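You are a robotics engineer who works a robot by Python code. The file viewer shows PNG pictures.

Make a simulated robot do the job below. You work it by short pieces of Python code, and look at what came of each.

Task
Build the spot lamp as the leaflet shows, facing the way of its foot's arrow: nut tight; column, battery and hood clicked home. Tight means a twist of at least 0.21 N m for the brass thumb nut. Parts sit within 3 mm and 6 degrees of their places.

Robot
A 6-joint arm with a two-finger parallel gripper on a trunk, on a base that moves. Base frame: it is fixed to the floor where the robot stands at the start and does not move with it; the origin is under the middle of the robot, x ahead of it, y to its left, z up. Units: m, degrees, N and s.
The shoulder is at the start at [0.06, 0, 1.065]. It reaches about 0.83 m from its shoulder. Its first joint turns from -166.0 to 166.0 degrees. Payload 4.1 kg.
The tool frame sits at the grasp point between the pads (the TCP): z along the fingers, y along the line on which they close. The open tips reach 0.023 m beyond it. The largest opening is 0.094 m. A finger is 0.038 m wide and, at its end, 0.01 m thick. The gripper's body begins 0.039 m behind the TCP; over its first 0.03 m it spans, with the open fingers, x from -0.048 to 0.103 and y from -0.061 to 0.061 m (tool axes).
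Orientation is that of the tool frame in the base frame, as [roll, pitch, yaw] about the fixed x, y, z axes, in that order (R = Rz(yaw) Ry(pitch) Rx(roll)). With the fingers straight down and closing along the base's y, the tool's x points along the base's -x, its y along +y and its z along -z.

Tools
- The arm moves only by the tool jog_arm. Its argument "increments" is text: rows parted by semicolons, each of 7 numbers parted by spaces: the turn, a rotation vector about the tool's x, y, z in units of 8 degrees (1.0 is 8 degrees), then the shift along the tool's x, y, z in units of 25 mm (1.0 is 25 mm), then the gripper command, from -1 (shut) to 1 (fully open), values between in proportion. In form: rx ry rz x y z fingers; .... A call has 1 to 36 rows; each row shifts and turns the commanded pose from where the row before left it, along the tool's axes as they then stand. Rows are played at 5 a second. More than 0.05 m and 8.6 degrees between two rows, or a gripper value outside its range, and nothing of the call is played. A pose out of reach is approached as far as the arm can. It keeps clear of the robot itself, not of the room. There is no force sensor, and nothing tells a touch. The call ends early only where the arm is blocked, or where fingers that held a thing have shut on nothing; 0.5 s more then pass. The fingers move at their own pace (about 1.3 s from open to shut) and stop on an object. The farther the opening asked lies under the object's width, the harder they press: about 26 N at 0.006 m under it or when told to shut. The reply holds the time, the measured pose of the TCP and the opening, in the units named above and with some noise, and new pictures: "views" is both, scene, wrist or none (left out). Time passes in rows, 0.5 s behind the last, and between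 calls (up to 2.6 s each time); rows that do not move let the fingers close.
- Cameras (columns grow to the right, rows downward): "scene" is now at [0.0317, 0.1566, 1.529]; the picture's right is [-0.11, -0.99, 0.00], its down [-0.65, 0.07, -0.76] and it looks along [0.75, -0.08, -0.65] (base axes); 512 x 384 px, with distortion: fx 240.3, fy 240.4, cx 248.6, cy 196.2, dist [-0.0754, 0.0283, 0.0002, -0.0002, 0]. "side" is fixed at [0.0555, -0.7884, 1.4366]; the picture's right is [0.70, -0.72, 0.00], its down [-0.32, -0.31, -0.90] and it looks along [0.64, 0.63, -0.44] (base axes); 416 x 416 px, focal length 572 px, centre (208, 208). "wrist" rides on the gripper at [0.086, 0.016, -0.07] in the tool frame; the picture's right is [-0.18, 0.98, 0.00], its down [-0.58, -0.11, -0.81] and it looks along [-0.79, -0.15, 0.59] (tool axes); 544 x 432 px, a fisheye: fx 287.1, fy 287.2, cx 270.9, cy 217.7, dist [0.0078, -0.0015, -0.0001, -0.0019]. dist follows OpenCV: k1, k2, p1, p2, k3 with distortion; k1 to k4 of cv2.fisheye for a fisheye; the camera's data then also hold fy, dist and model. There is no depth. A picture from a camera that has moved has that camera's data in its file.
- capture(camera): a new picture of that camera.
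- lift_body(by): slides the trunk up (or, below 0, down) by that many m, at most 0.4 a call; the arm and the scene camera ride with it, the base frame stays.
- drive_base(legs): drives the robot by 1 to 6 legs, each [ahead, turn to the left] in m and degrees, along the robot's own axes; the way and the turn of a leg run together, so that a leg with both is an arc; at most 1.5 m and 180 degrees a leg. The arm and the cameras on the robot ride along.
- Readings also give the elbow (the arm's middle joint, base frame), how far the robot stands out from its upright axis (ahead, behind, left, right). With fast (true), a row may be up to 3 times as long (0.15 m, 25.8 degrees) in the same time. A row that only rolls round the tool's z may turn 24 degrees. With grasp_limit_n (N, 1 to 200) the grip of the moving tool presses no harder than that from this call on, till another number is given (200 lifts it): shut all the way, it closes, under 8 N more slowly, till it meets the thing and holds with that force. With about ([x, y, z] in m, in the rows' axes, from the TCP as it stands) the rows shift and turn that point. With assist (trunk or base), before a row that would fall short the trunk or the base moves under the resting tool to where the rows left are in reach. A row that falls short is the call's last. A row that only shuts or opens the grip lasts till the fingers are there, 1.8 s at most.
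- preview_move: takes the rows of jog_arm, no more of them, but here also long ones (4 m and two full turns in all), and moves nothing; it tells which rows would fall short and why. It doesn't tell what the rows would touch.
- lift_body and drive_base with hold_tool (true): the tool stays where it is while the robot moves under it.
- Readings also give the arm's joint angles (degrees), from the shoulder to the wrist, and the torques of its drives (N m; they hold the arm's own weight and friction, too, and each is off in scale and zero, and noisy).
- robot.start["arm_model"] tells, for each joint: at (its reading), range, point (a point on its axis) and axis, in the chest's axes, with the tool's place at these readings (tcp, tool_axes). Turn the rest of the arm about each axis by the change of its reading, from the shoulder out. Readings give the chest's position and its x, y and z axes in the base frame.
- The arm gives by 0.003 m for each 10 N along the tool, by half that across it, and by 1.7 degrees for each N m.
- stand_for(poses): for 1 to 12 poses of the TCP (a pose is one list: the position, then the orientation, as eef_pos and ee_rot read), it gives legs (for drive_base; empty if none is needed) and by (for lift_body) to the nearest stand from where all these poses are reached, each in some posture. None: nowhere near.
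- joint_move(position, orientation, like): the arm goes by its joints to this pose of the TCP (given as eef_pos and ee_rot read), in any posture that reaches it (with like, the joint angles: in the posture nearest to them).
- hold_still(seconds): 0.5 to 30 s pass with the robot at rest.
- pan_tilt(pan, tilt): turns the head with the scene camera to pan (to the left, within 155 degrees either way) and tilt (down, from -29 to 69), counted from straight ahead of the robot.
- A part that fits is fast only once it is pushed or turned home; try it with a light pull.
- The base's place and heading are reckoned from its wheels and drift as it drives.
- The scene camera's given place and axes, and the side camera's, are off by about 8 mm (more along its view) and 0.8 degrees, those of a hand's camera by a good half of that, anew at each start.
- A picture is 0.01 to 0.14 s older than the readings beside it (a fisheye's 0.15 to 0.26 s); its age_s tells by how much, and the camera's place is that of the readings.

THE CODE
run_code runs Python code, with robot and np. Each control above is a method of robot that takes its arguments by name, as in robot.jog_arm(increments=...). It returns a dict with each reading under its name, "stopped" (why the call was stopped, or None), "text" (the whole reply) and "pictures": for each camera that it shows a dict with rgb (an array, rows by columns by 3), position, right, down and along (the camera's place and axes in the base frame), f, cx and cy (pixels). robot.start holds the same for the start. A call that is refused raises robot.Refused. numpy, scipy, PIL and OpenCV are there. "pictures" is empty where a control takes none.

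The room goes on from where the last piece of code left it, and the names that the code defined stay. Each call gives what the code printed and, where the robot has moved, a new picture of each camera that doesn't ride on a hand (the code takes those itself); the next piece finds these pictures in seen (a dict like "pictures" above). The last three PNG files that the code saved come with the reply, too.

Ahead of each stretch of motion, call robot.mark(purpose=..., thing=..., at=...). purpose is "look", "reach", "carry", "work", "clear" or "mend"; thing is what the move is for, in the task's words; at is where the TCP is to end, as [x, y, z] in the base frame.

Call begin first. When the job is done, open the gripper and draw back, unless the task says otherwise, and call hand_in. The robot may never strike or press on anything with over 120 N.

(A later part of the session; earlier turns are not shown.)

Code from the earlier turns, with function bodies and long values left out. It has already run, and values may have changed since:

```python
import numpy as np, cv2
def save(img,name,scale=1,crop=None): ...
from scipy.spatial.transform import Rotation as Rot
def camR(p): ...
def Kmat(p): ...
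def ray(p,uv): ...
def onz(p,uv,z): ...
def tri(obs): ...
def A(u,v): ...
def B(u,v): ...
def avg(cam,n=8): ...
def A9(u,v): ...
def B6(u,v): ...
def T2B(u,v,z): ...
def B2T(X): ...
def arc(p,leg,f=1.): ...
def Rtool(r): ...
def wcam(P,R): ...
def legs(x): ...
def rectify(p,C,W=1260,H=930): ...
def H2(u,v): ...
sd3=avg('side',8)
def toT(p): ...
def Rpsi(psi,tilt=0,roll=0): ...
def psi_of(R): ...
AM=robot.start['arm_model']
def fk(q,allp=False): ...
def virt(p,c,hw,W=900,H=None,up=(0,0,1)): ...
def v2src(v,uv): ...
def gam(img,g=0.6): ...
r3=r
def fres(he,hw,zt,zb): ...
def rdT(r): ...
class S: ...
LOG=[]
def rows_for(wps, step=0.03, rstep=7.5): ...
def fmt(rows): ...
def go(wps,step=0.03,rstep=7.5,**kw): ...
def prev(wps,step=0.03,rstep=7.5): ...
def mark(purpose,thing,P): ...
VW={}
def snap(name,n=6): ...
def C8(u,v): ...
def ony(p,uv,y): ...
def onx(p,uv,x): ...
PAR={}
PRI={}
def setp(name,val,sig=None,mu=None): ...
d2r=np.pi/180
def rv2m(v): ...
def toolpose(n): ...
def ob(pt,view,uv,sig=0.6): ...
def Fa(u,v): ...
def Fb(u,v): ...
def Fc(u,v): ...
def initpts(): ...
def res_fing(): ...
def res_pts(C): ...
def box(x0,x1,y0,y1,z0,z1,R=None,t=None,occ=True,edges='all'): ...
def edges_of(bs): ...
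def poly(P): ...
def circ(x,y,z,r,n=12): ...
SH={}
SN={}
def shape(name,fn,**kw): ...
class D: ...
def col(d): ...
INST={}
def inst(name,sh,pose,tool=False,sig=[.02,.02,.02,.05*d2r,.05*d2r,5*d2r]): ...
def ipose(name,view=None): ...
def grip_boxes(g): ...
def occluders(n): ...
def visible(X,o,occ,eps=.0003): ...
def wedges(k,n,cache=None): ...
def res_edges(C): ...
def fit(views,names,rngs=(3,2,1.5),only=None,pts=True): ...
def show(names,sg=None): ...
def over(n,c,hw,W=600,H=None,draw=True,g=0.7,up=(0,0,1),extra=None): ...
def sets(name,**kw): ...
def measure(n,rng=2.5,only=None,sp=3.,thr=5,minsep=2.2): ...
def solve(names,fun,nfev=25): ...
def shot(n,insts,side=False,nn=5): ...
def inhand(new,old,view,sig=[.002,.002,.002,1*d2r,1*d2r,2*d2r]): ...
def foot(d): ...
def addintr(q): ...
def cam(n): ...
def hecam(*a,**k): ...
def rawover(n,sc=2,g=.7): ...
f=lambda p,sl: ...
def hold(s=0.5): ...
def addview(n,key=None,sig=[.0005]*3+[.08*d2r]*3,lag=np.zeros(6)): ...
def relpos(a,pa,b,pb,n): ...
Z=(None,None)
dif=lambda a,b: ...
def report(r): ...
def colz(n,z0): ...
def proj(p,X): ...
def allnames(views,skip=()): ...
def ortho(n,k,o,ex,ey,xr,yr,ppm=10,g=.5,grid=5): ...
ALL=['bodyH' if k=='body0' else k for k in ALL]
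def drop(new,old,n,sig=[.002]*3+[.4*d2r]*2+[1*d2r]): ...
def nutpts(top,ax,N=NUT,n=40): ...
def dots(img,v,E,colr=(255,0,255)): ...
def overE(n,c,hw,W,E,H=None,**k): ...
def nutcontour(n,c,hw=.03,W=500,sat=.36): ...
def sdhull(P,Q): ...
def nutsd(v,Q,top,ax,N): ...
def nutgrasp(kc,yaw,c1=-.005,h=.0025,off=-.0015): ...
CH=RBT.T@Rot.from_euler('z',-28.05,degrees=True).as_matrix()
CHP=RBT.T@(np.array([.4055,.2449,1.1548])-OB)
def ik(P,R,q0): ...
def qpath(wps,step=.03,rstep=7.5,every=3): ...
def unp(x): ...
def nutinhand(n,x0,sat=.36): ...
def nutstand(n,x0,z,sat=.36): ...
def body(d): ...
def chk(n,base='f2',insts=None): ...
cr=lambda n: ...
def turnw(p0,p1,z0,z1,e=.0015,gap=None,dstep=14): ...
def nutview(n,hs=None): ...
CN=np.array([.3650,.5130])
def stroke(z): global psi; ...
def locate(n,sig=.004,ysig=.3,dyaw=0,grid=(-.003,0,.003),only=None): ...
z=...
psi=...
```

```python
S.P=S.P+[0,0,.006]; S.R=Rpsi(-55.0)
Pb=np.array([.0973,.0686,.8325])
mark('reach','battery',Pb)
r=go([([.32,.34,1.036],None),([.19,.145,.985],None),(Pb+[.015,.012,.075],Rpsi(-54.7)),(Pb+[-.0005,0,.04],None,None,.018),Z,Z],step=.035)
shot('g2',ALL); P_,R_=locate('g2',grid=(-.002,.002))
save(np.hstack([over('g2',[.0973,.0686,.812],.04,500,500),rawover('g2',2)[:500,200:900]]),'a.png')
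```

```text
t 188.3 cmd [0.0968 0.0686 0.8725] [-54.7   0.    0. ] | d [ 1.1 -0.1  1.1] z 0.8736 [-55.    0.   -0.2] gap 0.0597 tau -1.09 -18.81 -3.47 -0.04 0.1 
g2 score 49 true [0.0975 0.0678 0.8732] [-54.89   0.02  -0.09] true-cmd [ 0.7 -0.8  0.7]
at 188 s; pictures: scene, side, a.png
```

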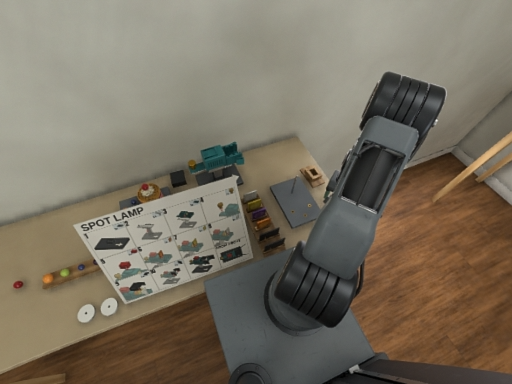

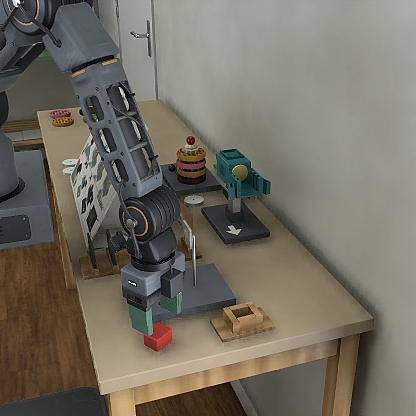

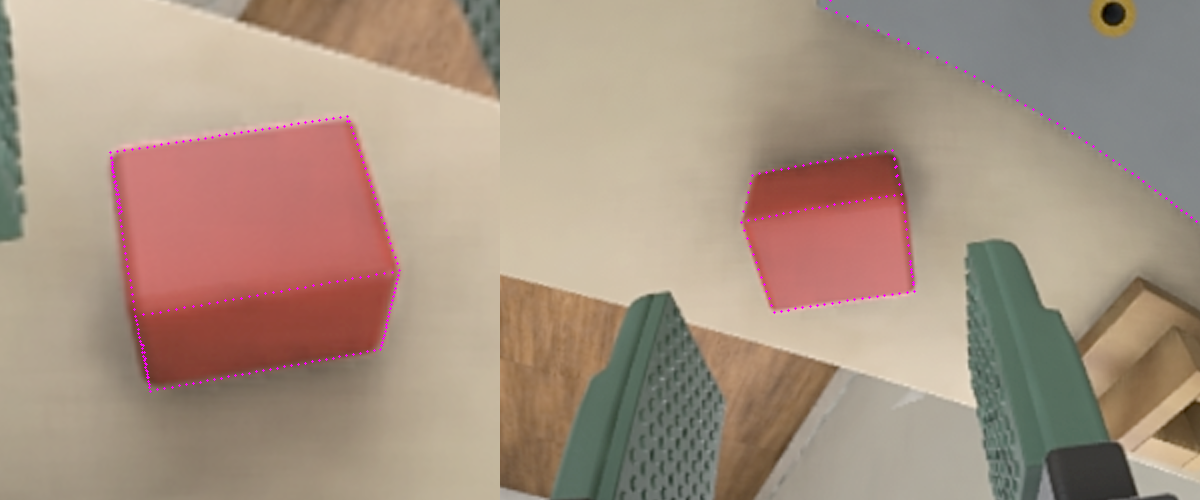

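```python
r=go([([.0966,.0694,.833],Rpsi(-54.5),.052,.014),(None,None,0.0),Z])
inhand('batH','bat0','g2'); ALL[:]=['batH' if k=='bat0' else k for k in ALL]
shot('g3',ALL); PAR['v_g3']=PAR['v_g2'].copy(); inhand('batH','bat0','g3',sig=[.0015,.0003,.001,.5*d2r,.5*d2r,.2*d2r]); show(['i_batH'])
_body=body
def body(d):
    B_=_body(d); B_.pop(4); rect=lambda l,w,z:poly([(d.bx-l,-w,z),(d.bx+l,-w,z),(d.bx+l,w,z),(d.bx-l,w,z)])
    for s in (1,-1):
        B_+=[box(d.bx-d.bl,d.bx+d.bl,s*d.bw,s*(d.bw-d.bt),d.hh,d.hh+.006,edges='none'),box(d.bx+s*d.bl,d.bx+s*(d.bl-d.bt),-d.bw,d.bw,d.hh,d.hh+.006,edges='none')]
    B_+=[box(d.xs-.012,d.xs+.012,-.012,.012,.022,.036,edges='none',occ=NUTON[0]),box(d.xs-.007,d.xs+.007,-.007,.007,.003,.022,edges='none',occ=NUTON[0])]
    return B_+[rect(d.bl,d.bw,d.hh),rect(d.bl-d.bt,d.bw-d.bt,d.hh)]
NUTON=[True]; SH['body']=body; sets('body',bx=(-11.3,1),bl=(23.5,1),bw=(19.3,1),bt=(2.5,.5),hh=(54,1))
vs=['d1','f1','f2','f4','f5','g1','c2']
sg=fit(vs,['s_body','i_body']+['v_'+n for n in vs],(3,2,1.5),pts=False); show(['s_body','i_body'],sg)
Rb,tb=ipose('body'); pk=tb+Rb@[D('body').bx,0,D('body').hh]; print(pk)
mark('carry','battery',pk+[0,0,.034])
X,Y=pk[0]-.001,pk[1]+.0015
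r=go([(S.P+[0,0,.02],None,None,.02),([.115,.08,.93],Rpsi(-52)),([.2,.15,1.0],Rpsi(-45)),([.32,.33,1.035],Rpsi(-17)),([X-.004,Y-.015,1.03],Rpsi(0)),([X,Y,1.013],Rpsi(1.0),None,.01),Z,Z],step=.035)
shot('g4',ALL,True); sg=fit(['g3','g4'],['i_batH','s_bat'],(4,2,1.5),only=['batH'],pts=False); show(['i_batH','s_bat'],sg)
P_,R_=locate('g4'); relpos('batH',[0,0,-D('bat').h],'body',[D('body').bx,0,D('body').hh],'g4')
save(np.hstack([over('g4',pk+[0,0,.012],.04,600,600,g=.5),over('g4s',pk+[0,0,.012],.05,600,600,g=.5)]),'a.png')
```

```text
t 190.6 cmd [0.0966 0.0694 0.833 ] [-54.5   0.    0. ] | d [ 1.2 -0.2  0.4] z 0.8334 [-54.5  -0.1   0. ] gap 0.0391 tau -0.43 -19.3 -3.34 0.05 0.01 
i_batH [ -0.2   0.2 -10.1] [-0.02  0.09 90.1 ] 
n 1347 rms 0.63
s_body hx=37.0 hw=27.5 hh=54.3 xt=-93.5 tw=15.8 tt=4.1 xs=-77.0 sr=3.5 xf=95.1 wo=30.1 wi=26.0 ft=4.0 wh=39.6 bx=-11.8 bl=22.8 bw=19.1 bh=6.0 bt=1.5 dl=13.0 dw=5.5 dh=27.1 da=15.2 dx=84.5 dy=38.2
i_body [367.9 433.  912.4] [  0.24   0.01 -89.11] +-[0.1 0.3 0.2]
[0.3675 0.4448 0.9667]
t 195.6 cmd [0.3665 0.4463 1.013 ] [1. 0. 0.] | d [ 1.1 -1.7  0.3] z 1.0133 [ 0.8 -0.1 -0.2] gap 0.0391 tau 0.01 -22.02 -6.22 0.02 -0.04 
n 148 rms 0.58
i_batH [ 0.7  0.2 -9.9] [-0.23  0.05 90.1 ] +-[0.8 0.2 0.7]
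s_bat l=19.0 w=15.7 h=22.2
g4 score 265 true [0.3679 0.4453 1.0115] [ 0.79  0.09 -0.11] true-cmd [ 1.4 -1.  -1.5]
offset mm [ 1.1  0.8 12.7] rot [ -0.6   -0.12 180.  ]
at 196 s; pictures: scene, side, a.png
```

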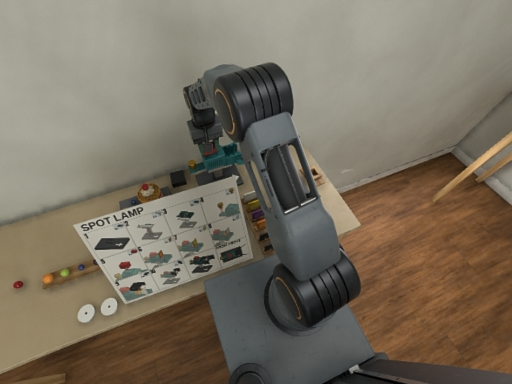

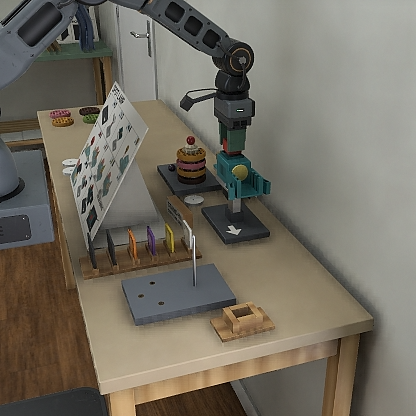

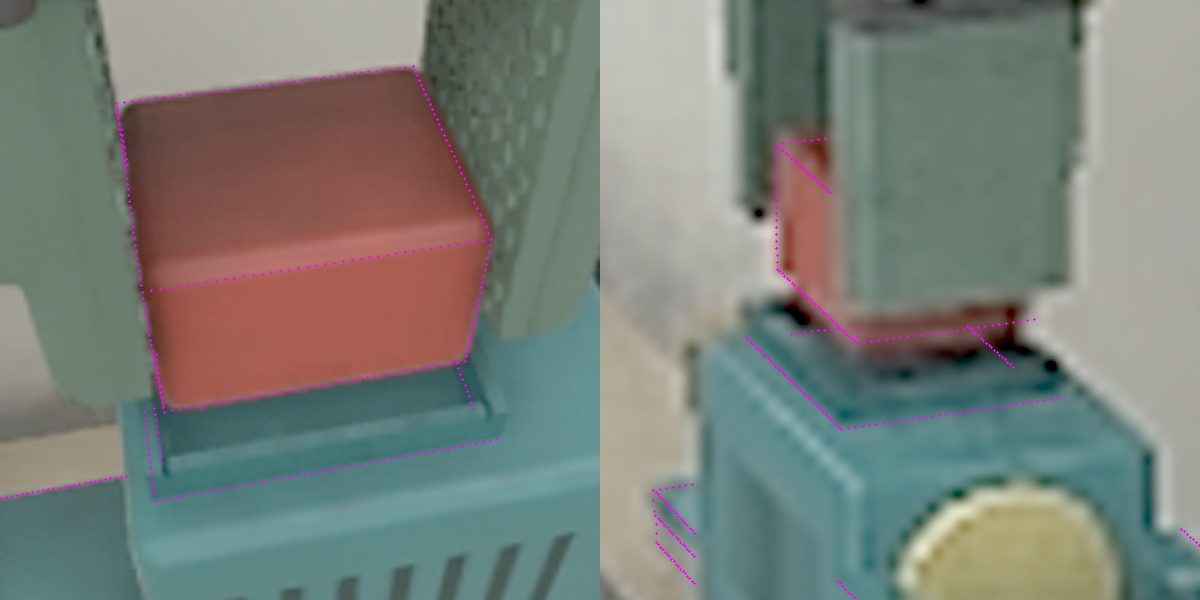

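```python
X-=.0006; Y-=.0012
r=go([([X,Y,1.010],Rpsi(1.1)),([X,Y,1.000],None,None,.0025),Z])
mark('work','battery',pk+[0,0,.033])
r=go([([X,Y,.995],None,None,.0025),Z])
r=go([([X-.0005,Y,.9895],None,None,.003),Z,Z])
shot('g5',ALL,True); P_,R_=locate('g5',grid=(-.0015,.0015))
save(np.hstack([over('g5',pk+[0,0,.012],.04,600,600,g=.5),over('g5s',pk+[0,0,.012],.05,600,600,g=.5)]),'a.png')
```

```text
t 196.8 cmd [0.3659 0.4451 1.    ] [1.1 0.  0. ] | d [-0.3 -0.3  3.1] z 1.0031 [ 0.8 -0.1 -0.1] gap 0.0391 tau -0.28 -17.88 -5.71 -0.05 0.07 
t 197.5 cmd [0.3659 0.4451 0.995 ] [1.1 0.  0. ] | d [-0.3 -0.3  8.1] z 1.0031 [ 0.8 -0.1 -0.1] gap 0.0391 tau -0.24 -14.19 -3.16 -0.42 0.03 
t 198.4 cmd [0.3654 0.4451 0.9895] [1.1 0.  0. ] | d [ 0.1 -0.3 13.4] z 1.0029 [ 0.9 -0.6 -0.2] gap 0.0392 tau 0.51 -7.75 0.03 -0.51 0.05 
g5 score 237 true [0.3667 0.4451 1.0013] [ 0.77 -0.27 -0.05] true-cmd [ 1.3 -0.1 11.8]
at 198 s; pictures: scene, side, a.png
```

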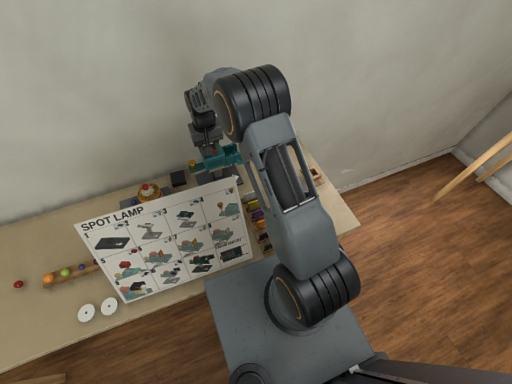

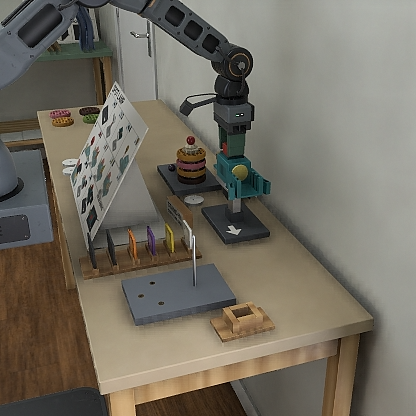

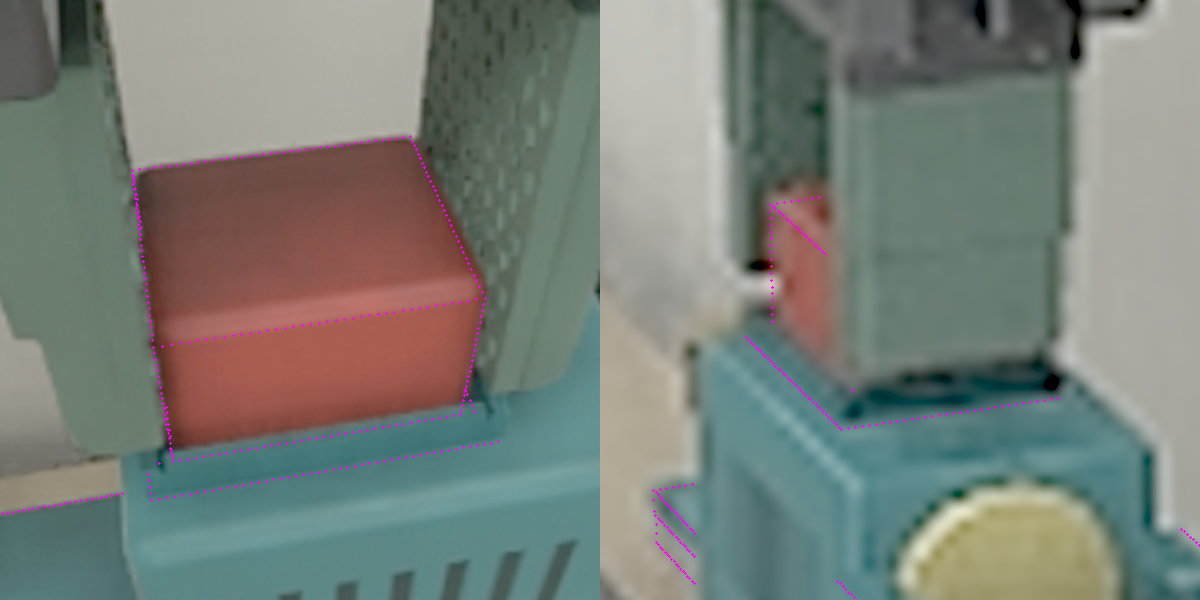

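```python
def pulltest(z0,free,n=4,dz=.0012,lim=2.3):
    r=go([([X,Y,z0],None,None,.006),Z])
    for i in range(n):
        if r['joint torques'][1]<free-lim: break
        z0+=dz; r=go([([X,Y,z0],None),Z])
    return z0
X+=.0003
z=pulltest(1.0015,-22.2,3)
r=go([Z]); shot('g6',ALL,True); P_,R_=locate('g6',grid=(0,))
save(dif('g5','g6')[:300],'a.png',2)
```

```text
t 199.3 cmd [0.3662 0.4451 1.0015] [1.1 0.  0. ] | d [-0.5 -0.4  1.4] z 1.0029 [ 0.9 -0.5 -0.2] gap 0.0389 tau 0.18 -20.05 -7.36 -0.36 0.06 
t 199.8 cmd [0.3662 0.4451 1.0027] [1.1 0.  0. ] | d [-0.5 -0.4  0.2] z 1.0029 [ 0.9 -0.3 -0.2] gap 0.0389 tau 0.24 -21.02 -7.78 -0.26 0.05 
t 200.3 cmd [0.3662 0.4451 1.0039] [1.1 0.  0. ] | d [-0.6 -0.3 -1. ] z 1.0029 [ 0.9 -0.4 -0.2] gap 0.0389 tau -0.91 -24.15 -7.39 0.16 0.08 
t 200.8 cmd [0.3662 0.4451 1.0051] [1.1 0.  0. ] | d [-0.5 -0.4 -2.2] z 1.0029 [ 0.9 -0.3 -0.2] gap 0.0389 tau 0.86 -24.64 -8.6 -0.14 0.07 
t 201.1 cmd [0.3662 0.4451 1.0051] [1.1 0.  0. ] | d [-0.5 -0.4 -2.2] z 1.0029 [ 0.9 -0.3 -0.2] gap 0.0389 tau 1.41 -25.9 -8.72 -0.22 -0.04 
g6 score 243 true [0.3667 0.4451 1.0013] [ 0.79 -0.19 -0.03] true-cmd [ 0.6  0.  -3.8]
at 201 s; pictures: scene, side, a.png
```

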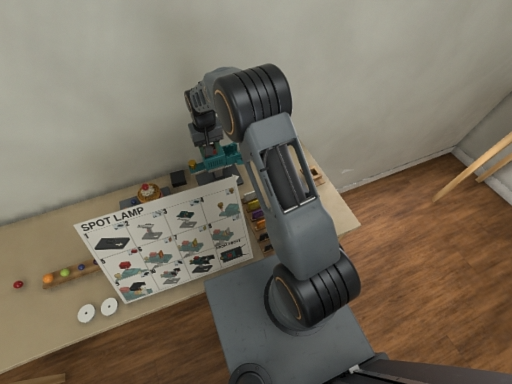

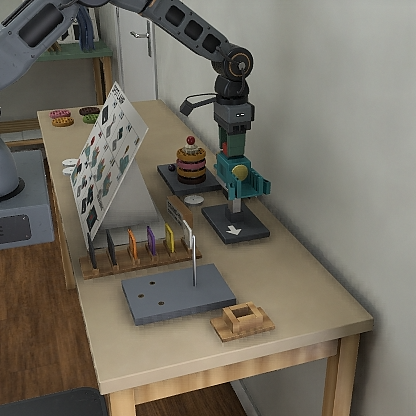

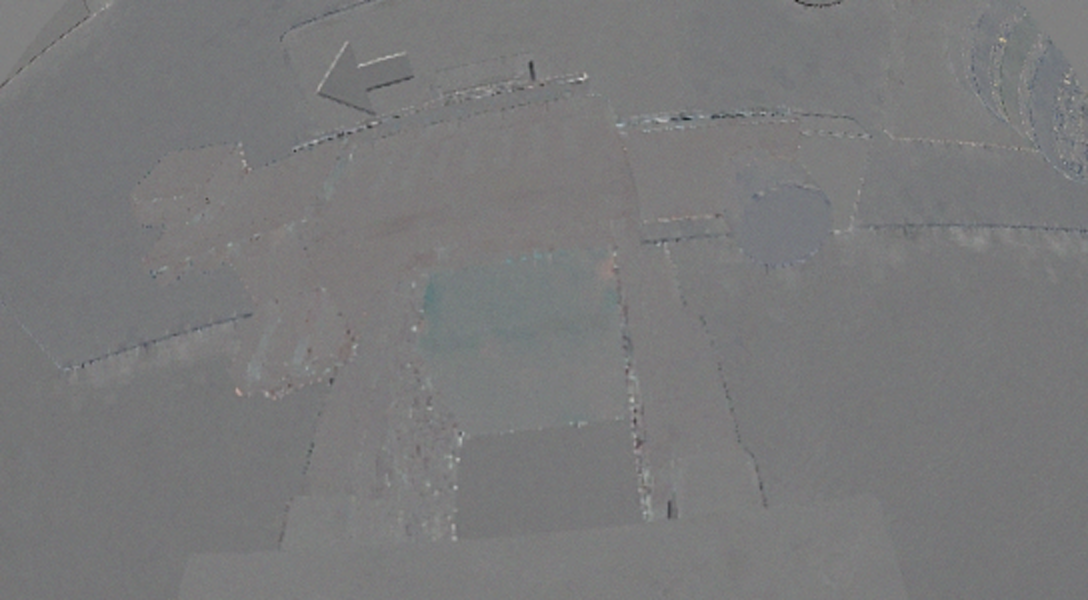

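```python
drop('bat','batH','g6')
r=robot.capture(camera='scene'); scn=r['pictures']['scene']
for n in ('a0',): pass
P,R,pts=fk(r3['joint angles'],True); wc=CH@pts[5]+CHP; axw=CH@Rot.from_rotvec([0,0,0]).as_matrix()@np.array(AM['axis'][5])
VW['sd3']=dict(VW['side']); VW['sd3']['rgb']=sd3['rgb']
a=np.arange(24)*np.pi/12; e1=np.cross(axw,[0,0,1]); E=np.concatenate([wc+s*axw+.045*(np.cos(a)[:,None]*e1+np.sin(a)[:,None]*[0,0,1]) for s in (-.045,.045)])
P,R,pts=fk(VW['a1']['r']['joint angles'],True); q1=VW['a1']['r']['joint angles'][0]; wc=CH@pts[5]+CHP; axw=CH@rv2m([0,0,-(q1-45.83)*d2r])@np.array(AM['axis'][5]); e1=np.cross(axw,[0,0,1])
E=np.concatenate([wc+s*axw+.04*(np.cos(a)[:,None]*e1+np.sin(a)[:,None]*[0,0,1]) for s in (-.04,.04)])
im1=overE('sd3',wc,.1,500,E)
P,R,pts=fk(VW['a3']['r']['joint angles'],True); q1=VW['a3']['r']['joint angles'][0]; wc=CH@pts[5]+CHP; axw=CH@rv2m([0,0,-(q1-45.83)*d2r])@np.array(AM['axis'][5]); e1=np.cross(axw,[0,0,1])
E=np.concatenate([wc+s*axw+.04*(np.cos(a)[:,None]*e1+np.sin(a)[:,None]*[0,0,1]) for s in (-.04,.04)]+[CHP+np.linspace(pts[3],pts[5],20)@CH.T])
save(overE('a3s',wc+[-.08,.06,.1],.25,800,E),'a.png')
save(np.hstack([ortho(n,'body',[0,y,0],[1,0,0],[0,0,1],(30,105),(5,48),8) for n,y in (('g4',21),('f1',-21))]),'b.png')
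```

```text
i_bat [367.4 445.4 991.4] [ 0.    0.   90.89]
at 201 s; pictures: a.png, b.png
```

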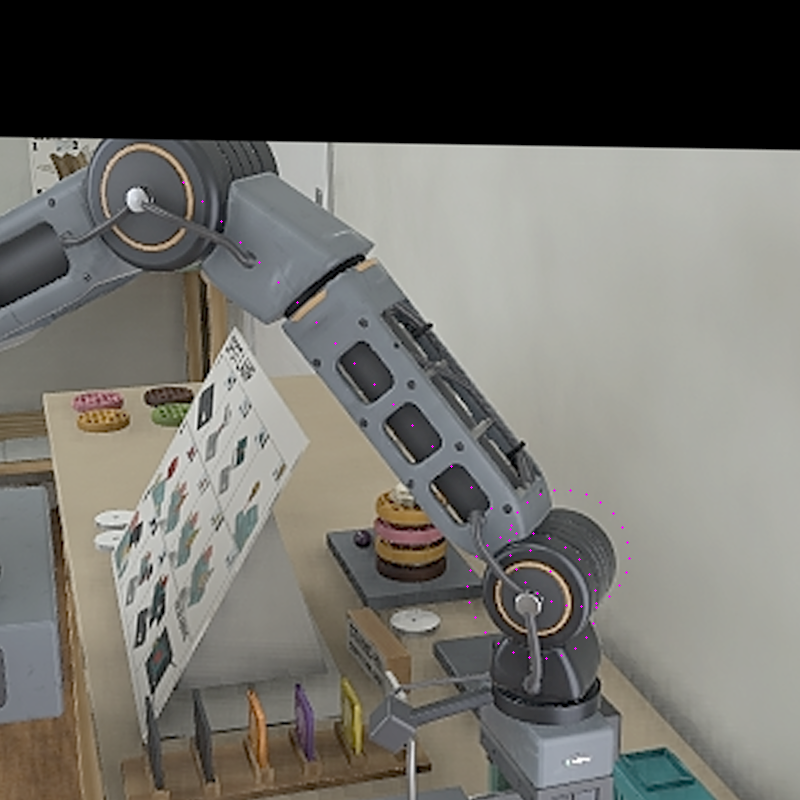

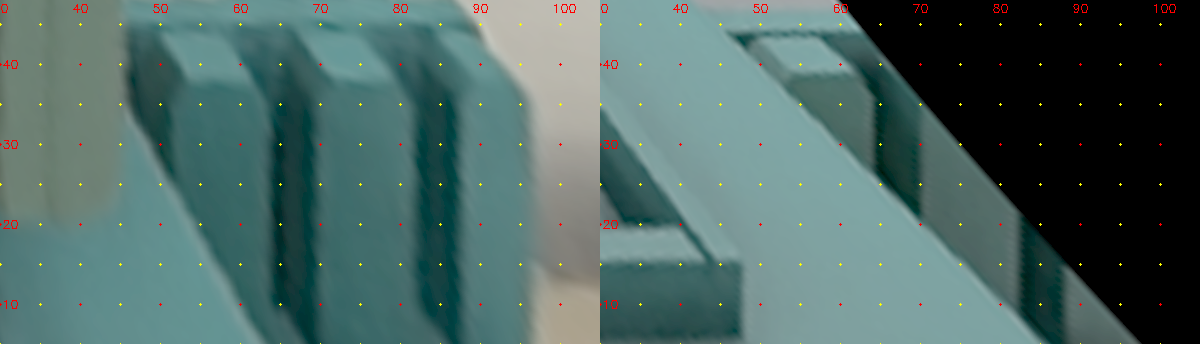

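```python
mark('clear','battery',[.36,.43,1.045])
r=go([([X,Y,1.002],None),(None,None,.056),([X,Y,1.03],None,None,.014),([.36,.41,1.045],None,.064)])
def rackpose(k):
    p=PAR['i_'+k]; ps=np.degrees(p[5])-90; return np.array([p[0]-.011*np.cos(ps*d2r),p[1]-.011*np.sin(ps*d2r),p[2]+.011]),ps
Pr,ps=rackpose('orange0'); print(Pr,ps)
mark('reach','orange slide',Pr)
wps=[([.33,.335,1.035],None),([.2,.32,.98],None),(Pr+[.02,-.008,.06],Rpsi(ps)),(Pr+[-.001,0,.03],None,None,.016),Z,Z]
prev(wps); r=go(wps)
shot('h1',ALL,True); P_,R_=locate('h1',grid=(-.0015,.0015))
save(rawover('h1',2)[:560],'a.png')
```

```text
t 203.6 cmd [0.36  0.41  1.045] [1.1 0.  0. ] | d [ 0.5 -1.  -0.3] z 1.0447 [ 0.9 -0.3  0.2] gap 0.0643 tau -0.59 -20.27 -6.97 0.1 0.07 
[0.1003 0.346  0.8729] 1.2141430677198741
17 every row is in reach
t 207.0 cmd [0.0993 0.346  0.9029] [1.2 0.  0. ] | d [1.1 0.4 0.5] z 0.9034 [ 1.2 -0.1  0.2] gap 0.0643 tau -0.57 -13.96 -2.01 0.13 -0.01 
h1 score 123 true [0.1016 0.3467 0.9006] [1.31 0.5  0.72] true-cmd [ 2.3  0.8 -2.3]
at 207 s; pictures: scene, side, a.png
```

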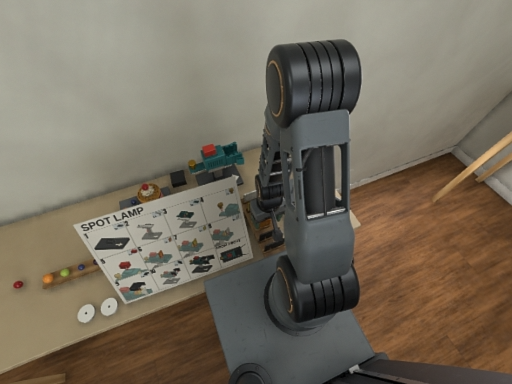

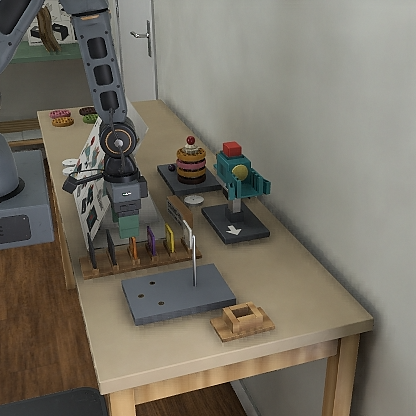

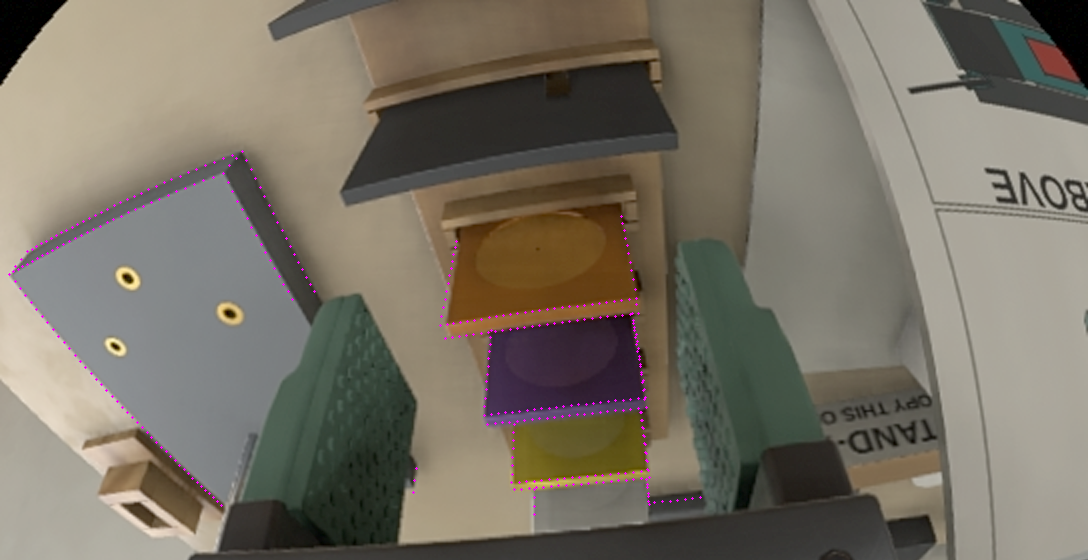

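```python
addview('h1',sig=[.001]*3+[.08*d2r]*3)
for n in ('g1','g4','g2'): x=PAR['v_'+n].copy(); addview(n,sig=[.001]*3+[.1*d2r]*3); PAR['v_'+n]=x
sets('slide',w=(24.2,1),t=(2.2,.5))
SL=['orange0','purple0','yellow0','white0']
for k in SL: PRI['i_'+k][1][3]=1.5*d2r
vs=['w1','w2','a0','a1','b2','b3','b4','c1','d1','g1','e6','h1']
sg=fit(vs,['s_slide']+['i_'+k for k in SL]+['v_h1','v_g1'],(4,3,2,1.5),pts=False); show(['s_slide','v_h1']+['i_'+k for k in SL],sg)
save(over('h1',[.11,.346,.85],.06,1000,800,g=.6),'a.png')
```

```text
n 3563 rms 0.57
s_slide w=24.7 t=2.3 h=52.0
v_h1 [ 0.8  0.2 -0.1] [-0.15 -0.18  0.14] +-[0.2 0.1 0.2]
i_orange0 [111.5 346.7 862.3] [-1.36 -0.   91.11] +-[0.1 0.1 0.1]
i_purple0 [152.4 347.5 858.6] [-0.   -0.   90.86] +-[0.1 0.1 0.1]
i_yellow0 [192.8 348.3 858.7] [ 1.27 -0.01 90.69] +-[0.1 0.1 0.1]
i_white0 [233.3 349.3 858.3] [ 1.95 -0.   91.31] +-[0.1 0.1 0.1]
at 207 s; pictures: a.png
```

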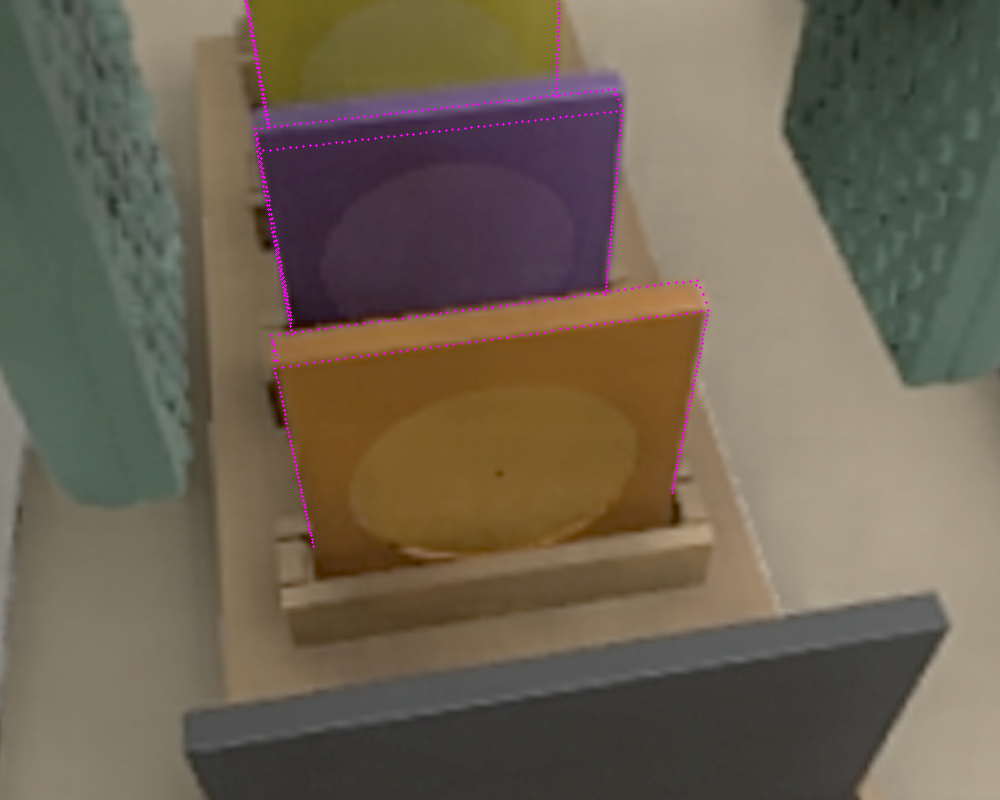

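```python
for k,u in zip(SL,(.1115,.152,.1922,.2325)):
    PAR['i_'+k][[0,2,3]]=[u,.862,0]; PRI['i_'+k][0][:]=PAR['i_'+k]; PRI['i_'+k][1][:]=[.001,.002,.0003,.3*d2r,.05*d2r,.5*d2r]
r=go([([.0997,.3463,.873],Rpsi(1.1),.06,.01),(None,None,0.0),Z],grasp_limit_n=18)
shot('h2',ALL); locate('h2',grid=(0,),sig=.001)
INST['orange0']=('slide',False); inhand('orangeH','orange0','h2',sig=[.0007,.0003,.0007,1.5*d2r,.2*d2r,1*d2r]); INST['orange0']=('rslide',False); show(['i_orangeH'])
ALL[:]=['orangeH' if k=='orange0' else k for k in ALL]
SLOT=[.0489,.0669,.0848]
def slotpose(i,k):
    Rb,tb=ipose('body'); c=tb+Rb@[SLOT[i],0,.0383]; p=PAR['i_'+k]; ps=np.degrees(PAR['i_body'][5])+180-(np.degrees(p[5])-90)
    F=rv2m([0,0,ps*d2r]); return c-F@(p[:3]-[0,0,D('slide').h]),ps
Ps1,ps1=slotpose(0,'orangeH'); print(Ps1,ps1)
mark('carry','orange slide',Ps1-[0,0,.034])
OFF=np.array([.0008,-.0015,-.0005])
wps=[(S.P+[0,0,.02],None,None,.01),(S.P+[.004,0,.07],None),([.19,.33,1.0],Rpsi(30)),([.31,.335,1.03],Rpsi(75)),(Ps1-OFF+[0,-.008,.025],Rpsi(ps1),None,.025),(Ps1-OFF+[0,0,.007],None,None,.01),Z,Z]
prev(wps); r=go(wps)
shot('h3',ALL,True); P_,R_=locate('h3',grid=(-.0015,.0015))
save(rawover('h3',2)[:560],'a.png')
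save(over('h3',Ps1+[0,0,-.055],.055,1000,800,g=.55),'b.png')
```

```text
t 209.1 cmd [0.0997 0.3463 0.873 ] [1.1 0.  0. ] | d [0.9 0.3 1.3] z 0.8743 [1.1 0.  0. ] gap 0.0491 tau -0.66 -14.01 -1.49 0.15 -0.02 
h2 score 100 true [0.1007 0.3469 0.8728] [ 1.45 -0.18  0.1 ] true-cmd [ 1.   0.6 -0.2]
i_orangeH [ 10.8  -0.5 -10.9] [ 0.18 -0.1  89.66] 
[0.3682 0.3733 1.0135] 91.22596442228487
21 every row is in reach
t 213.4 cmd [0.3674 0.3748 1.021 ] [91.2  0.   0. ] | d [ 1.2  0.3 -0.7] z 1.0203 [91.   0.2  0.2] gap 0.0491 tau -0.67 -21.75 -6.65 0.04 0.01 
h3 score 259 true [0.3682 0.3748 1.0186] [90.94  0.5  -0.02] true-cmd [ 0.8 -0.1 -2.5]
at 213 s; pictures: scene, side, a.png, b.png
```

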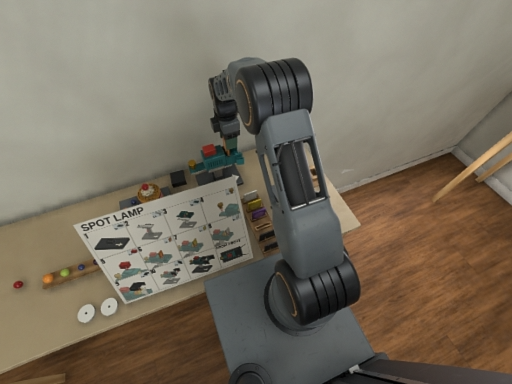

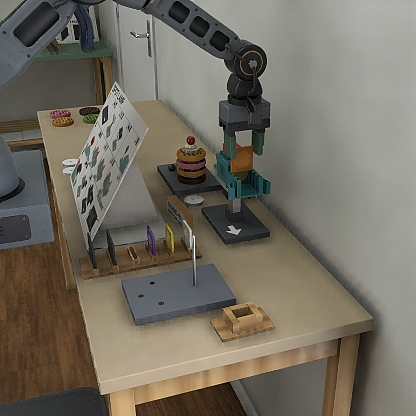

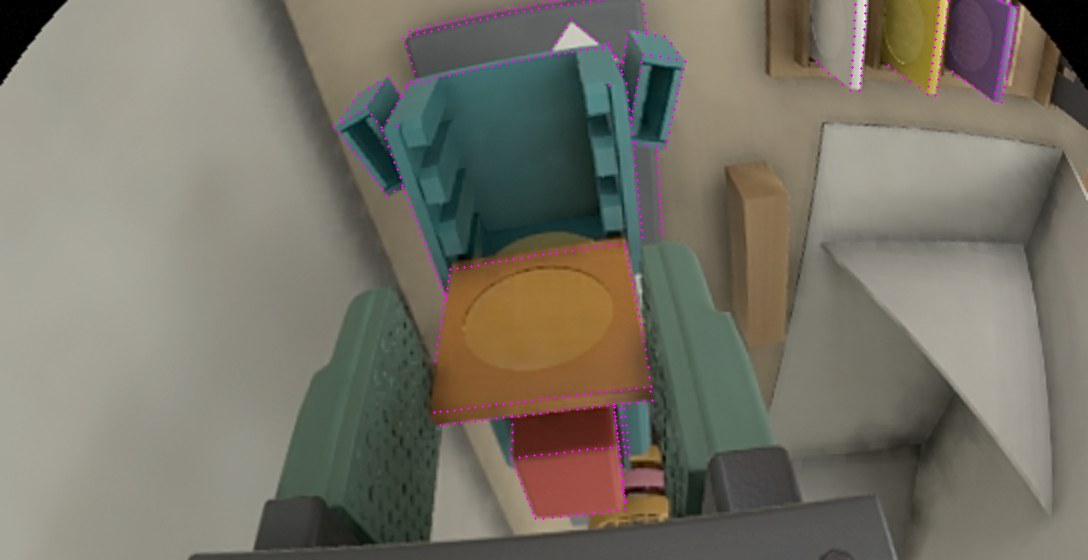

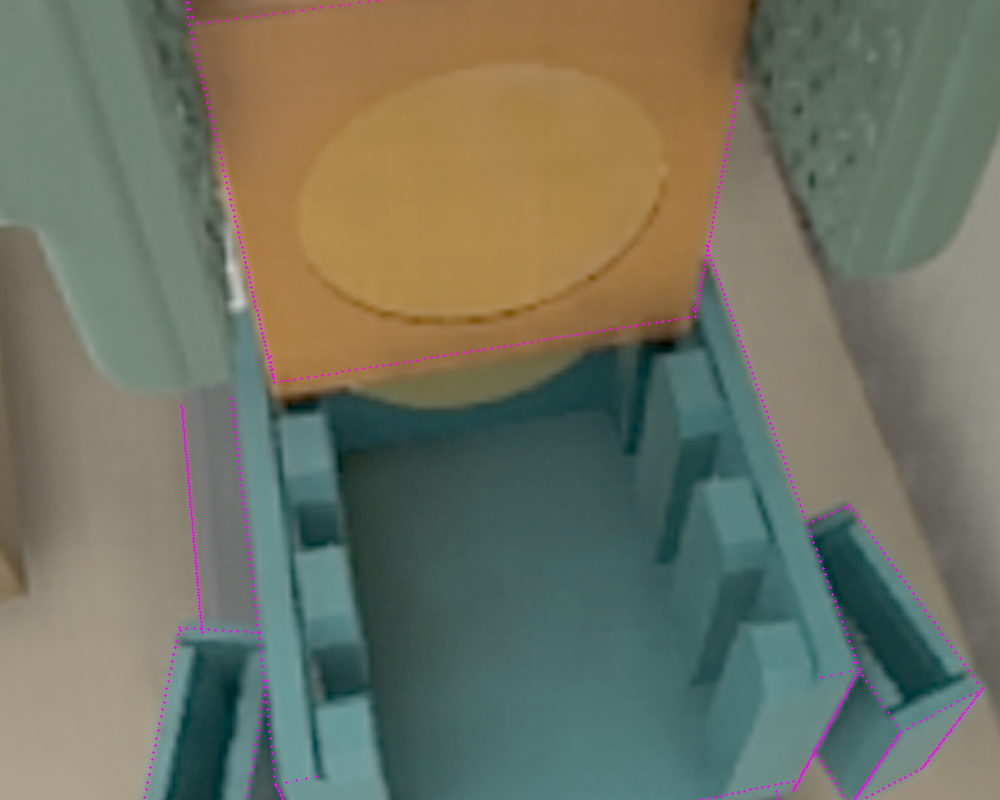

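```python
_body2=body
SN['body']+=['s0','rh','rw','ry']; PAR['s_body']=np.r_[PAR['s_body'],.0489,.0383,.0043,.021]; PRI['s_body']=(np.r_[PRI['s_body'][0],.0489,.0383,.0043,.021],np.r_[PRI['s_body'][1],.0005,.001,.0005,.0005])
def body(d):
    B_=_body2(d)
    for s in (1,-1):
        for i in (0,1):
            c=d.s0+.009+.018*i
            B_+=[box(c-.0062,c+.0062,s*d.ry,s*.026,.004,d.rh-.004,edges=[4,5] if s>0 else [6,7]),box(c-d.rw,c+d.rw,s*d.ry,s*.0255,d.rh-.004,d.rh,edges=[0,1,3] if s>0 else [2,1,3])]
        B_+=[box(d.s0+.0388,d.xf,s*d.ry,s*.026,.004,d.rh-.001,edges='none'),box(.038,d.s0-.0028,s*d.ry,s*.026,.004,d.rh-.001,edges='none')]
    return B_
SH['body']=body; sets('slide',h=(56,1)); sets('body',xs=(-78.4,.3),sr=(3.9,.2),bt=(2.5,.2))
x=PAR['v_h3'].copy(); addview('h3',sig=[.001]*3+[.08*d2r]*3,lag=np.array([0,-.001,-.001,0,0,0])); PAR['v_h3']=x
VW['h3s']['inst']=['orangeH','body']; VW['h2']['inst']=list(ALL)
vs=['d1','f1','f2','f10','g1','g4','h3','h3s','h2','c2','a1','a2']
sg=fit(vs,['s_body','i_body','s_slide','i_orangeH','i_bat','i_body0']+['v_'+n for n in vs[:7]],(4,3,2,1.5),pts=False); show(['s_body','i_body','s_slide','i_orangeH','v_h3'],sg)
d=relpos('orangeH',[0,0,-D('slide').h],'body',[D('body').s0,0,D('body').rh],'h3')
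save(np.hstack([over('h3',Ps1+[0,0,-.055],.05,700,650,g=.55),over('h3s',Ps1+[0,0,-.055],.045,500,650,g=.55)]),'b.png')
```

```text
n 3454 rms 0.61
s_body hx=37.0 hw=27.5 hh=54.6 xt=-92.8 tw=15.8 tt=4.2 xs=-78.4 sr=3.9 xf=96.3 wo=29.9 wi=26.0 ft=3.8 wh=39.4 bx=-11.3 bl=22.8 bw=19.0 bh=6.0 bt=1.6 dl=13.4 dw=5.5 dh=27.3 da=15.0 dx=85.6 dy=38.3 s0=48.8 rh=39.4 rw=4.0 ry=20.4
i_body [367.9 433.8 912.2] [ -0.15   0.07 -89.11] +-[0.1 0.4 0.1]
s_slide w=24.8 t=2.3 h=54.9
i_orangeH [ 11.   -0.1 -11.1] [ 0.53 -0.21 89.48] +-[0.4 0.1 0.3]
v_h3 [ 0.9 -1.1 -2.1] [-0.22 -0.   -0.3 ] +-[0.1 0.2 0.2]
offset mm [-0.8 -1.   1.4] rot [ -0.91  -0.49 -90.49]
at 213 s; pictures: b.png
```

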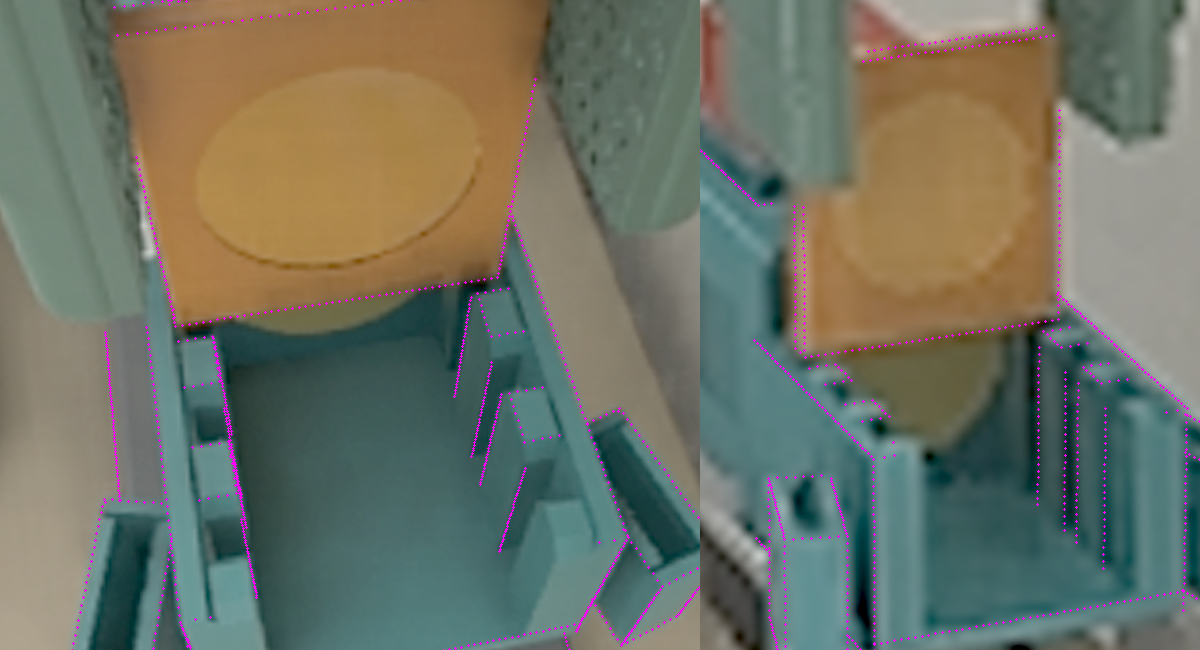

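```python
X,Y=S.P[0]+.0008,S.P[1]+.0008
r=go([([X,Y,1.0205],Rpsi(91.6)),([X,Y,1.010],None,None,.0027),Z])
if r['joint torques'][1]<-20.5:
    r=go([([X,Y,.987],None,None,.006),([X,Y,.9832],None,None,.002),Z,Z])
shot('h4',ALL,True); P_,R_=locate('h4',grid=(0,))
sg=fit(['h4'],['i_orangeH'],(3,2),pts=False); show(['i_orangeH'])
d=relpos('orangeH',[0,0,-D('slide').h],'body',[D('body').s0,0,.004],'h4')
save(np.hstack([over('h4',Ps1+[0,0,-.065],.05,700,650,g=.55),over('h4s',Ps1+[0,0,-.065],.045,500,650,g=.55)]),'b.png')
```

```text
t 214.7 cmd [0.3682 0.3756 1.01  ] [91.6  0.   0. ] | d [ 0.4 -0.9  0.7] z 1.0107 [91.3  0.2  0.2] gap 0.0491 tau -1.27 -21.68 -6.31 -0.02 0.06 
t 216.4 cmd [0.3682 0.3756 0.9832] [91.6  0.   0. ] | d [ 1.9 -0.4  0.5] z 0.9837 [91.4  0.2  0.2] gap 0.0491 tau -0.76 -20.55 -5.92 0.01 0.02 
h4 score 299 true [0.3691 0.3752 0.9814] [91.3   0.33  0.08] true-cmd [ 0.9 -0.4 -1.8]
n 411 rms 0.63
i_orangeH [ 10.9  -0.3 -10.9] [ 0.   -0.15 89.65] 
offset mm [ 0.4  0.8 -0.6] rot [ -0.48  -0.28 -89.95]
at 216 s; pictures: scene, side, b.png
```

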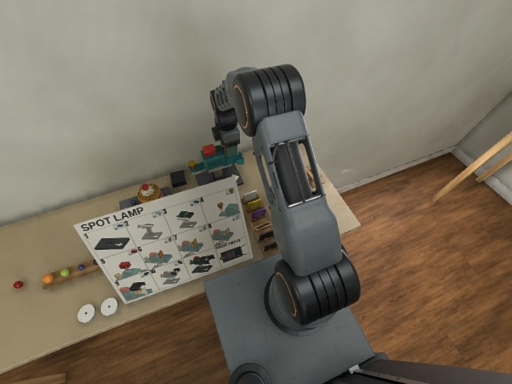

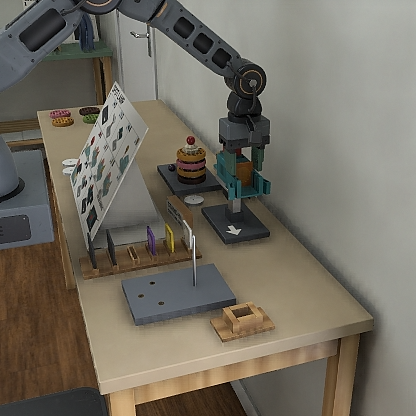

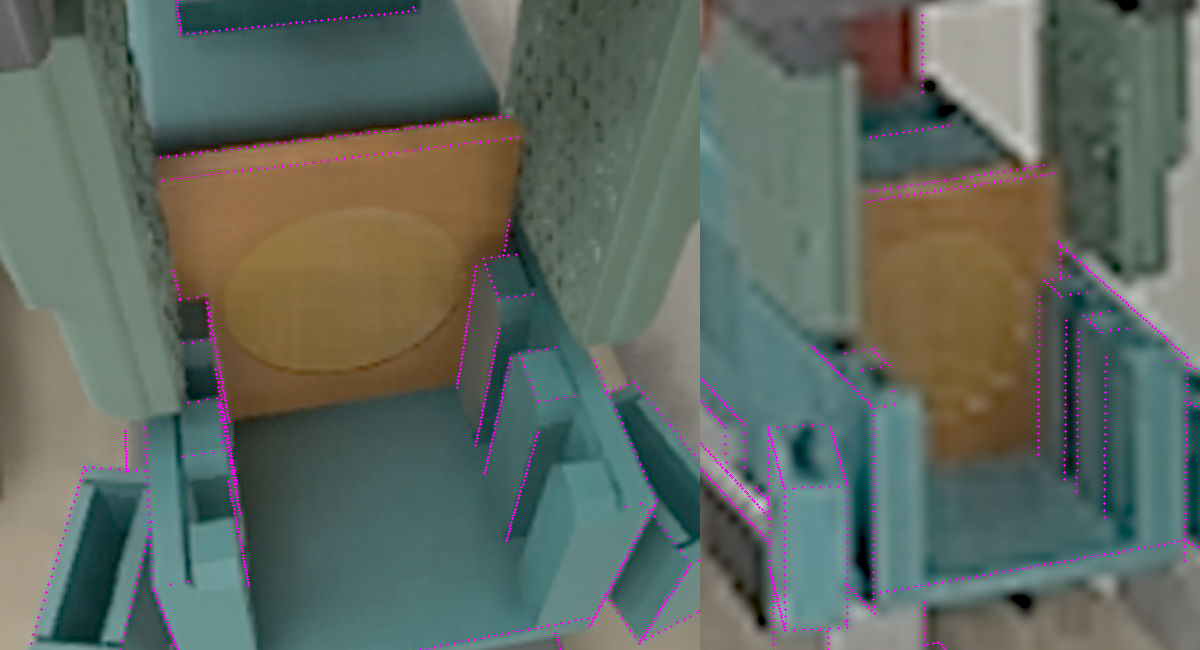

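```python
def release_slide(name,label,n):
    drop(name,name+'H',n); mark('clear',label,S.P+[0,-.005,.03])
    P=S.P.copy(); return [(None,None,.062),(P+[0,-.002,.022],None,None,.012),(P+[-.012,-.008,.036],Rpsi(88),.064)]
def reach_slide(k,label,pre):
    go(pre); Pr,ps=rackpose(k); mark('reach',label,Pr)
    wps=[([.29,.335,1.015],Rpsi(62)),([Pr[0]+.025,.335,.96],Rpsi(18)),(Pr+[.002,-.002,.045],Rpsi(ps+3)),(Pr+[-.0008,0,.025],Rpsi(ps),None,.012),Z,Z]
    return go(wps)
r=reach_slide('yellow0','yellow slide',release_slide('orange','orange slide','h4'))
def look_slide(k,n):
    shot(n,ALL); P_,R_=locate(n,grid=(-.0015,.0015),sig=.001)
    sg=fit([n],['v_'+n,'i_'+k],(3,2,1.5),pts=False); show(['v_'+n,'i_'+k],sg)
    save(np.hstack([over(n,PAR['i_'+k][:3]-[0,0,.015],.05,500,500,g=.6),rawover(n,2)[:500,200:900]]),'a.png')
look_slide('yellow0','i1')
```

```text
i_orange [369.1 386.1 970.4] [   0.      0.   -179.06] 
t 218.3 cmd [0.3562 0.3676 1.0192] [88.  0.  0.] | d [ 0.2 -0.4 -2.2] z 1.0170 [87.9  0.2 -0. ] gap 0.0652 tau -0.21 -19.98 -6.94 0.14 -0.01 
t 221.6 cmd [0.1804 0.3482 0.898 ] [0.7 0.  0. ] | d [ 0.1 -0.4 -0.5] z 0.8975 [0.9 0.  0. ] gap 0.0652 tau -0.29 -16.54 -3.2 0.12 -0.03 
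i1 score 160 true [0.1798 0.348  0.8975] [ 0.72  0.35 -0.05] true-cmd [-0.6 -0.2 -0.5]
n 262 rms 0.76
v_i1 [-0.6 -0.2 -0.6] [0.04 0.33 0.04] +-[0.1 0.1 0.1]
i_yellow0 [192.1 348.2 862. ] [-0.02 -0.01 90.7 ] +-[0.2 0.1 0.2]
at 222 s; pictures: scene, side, a.png
```

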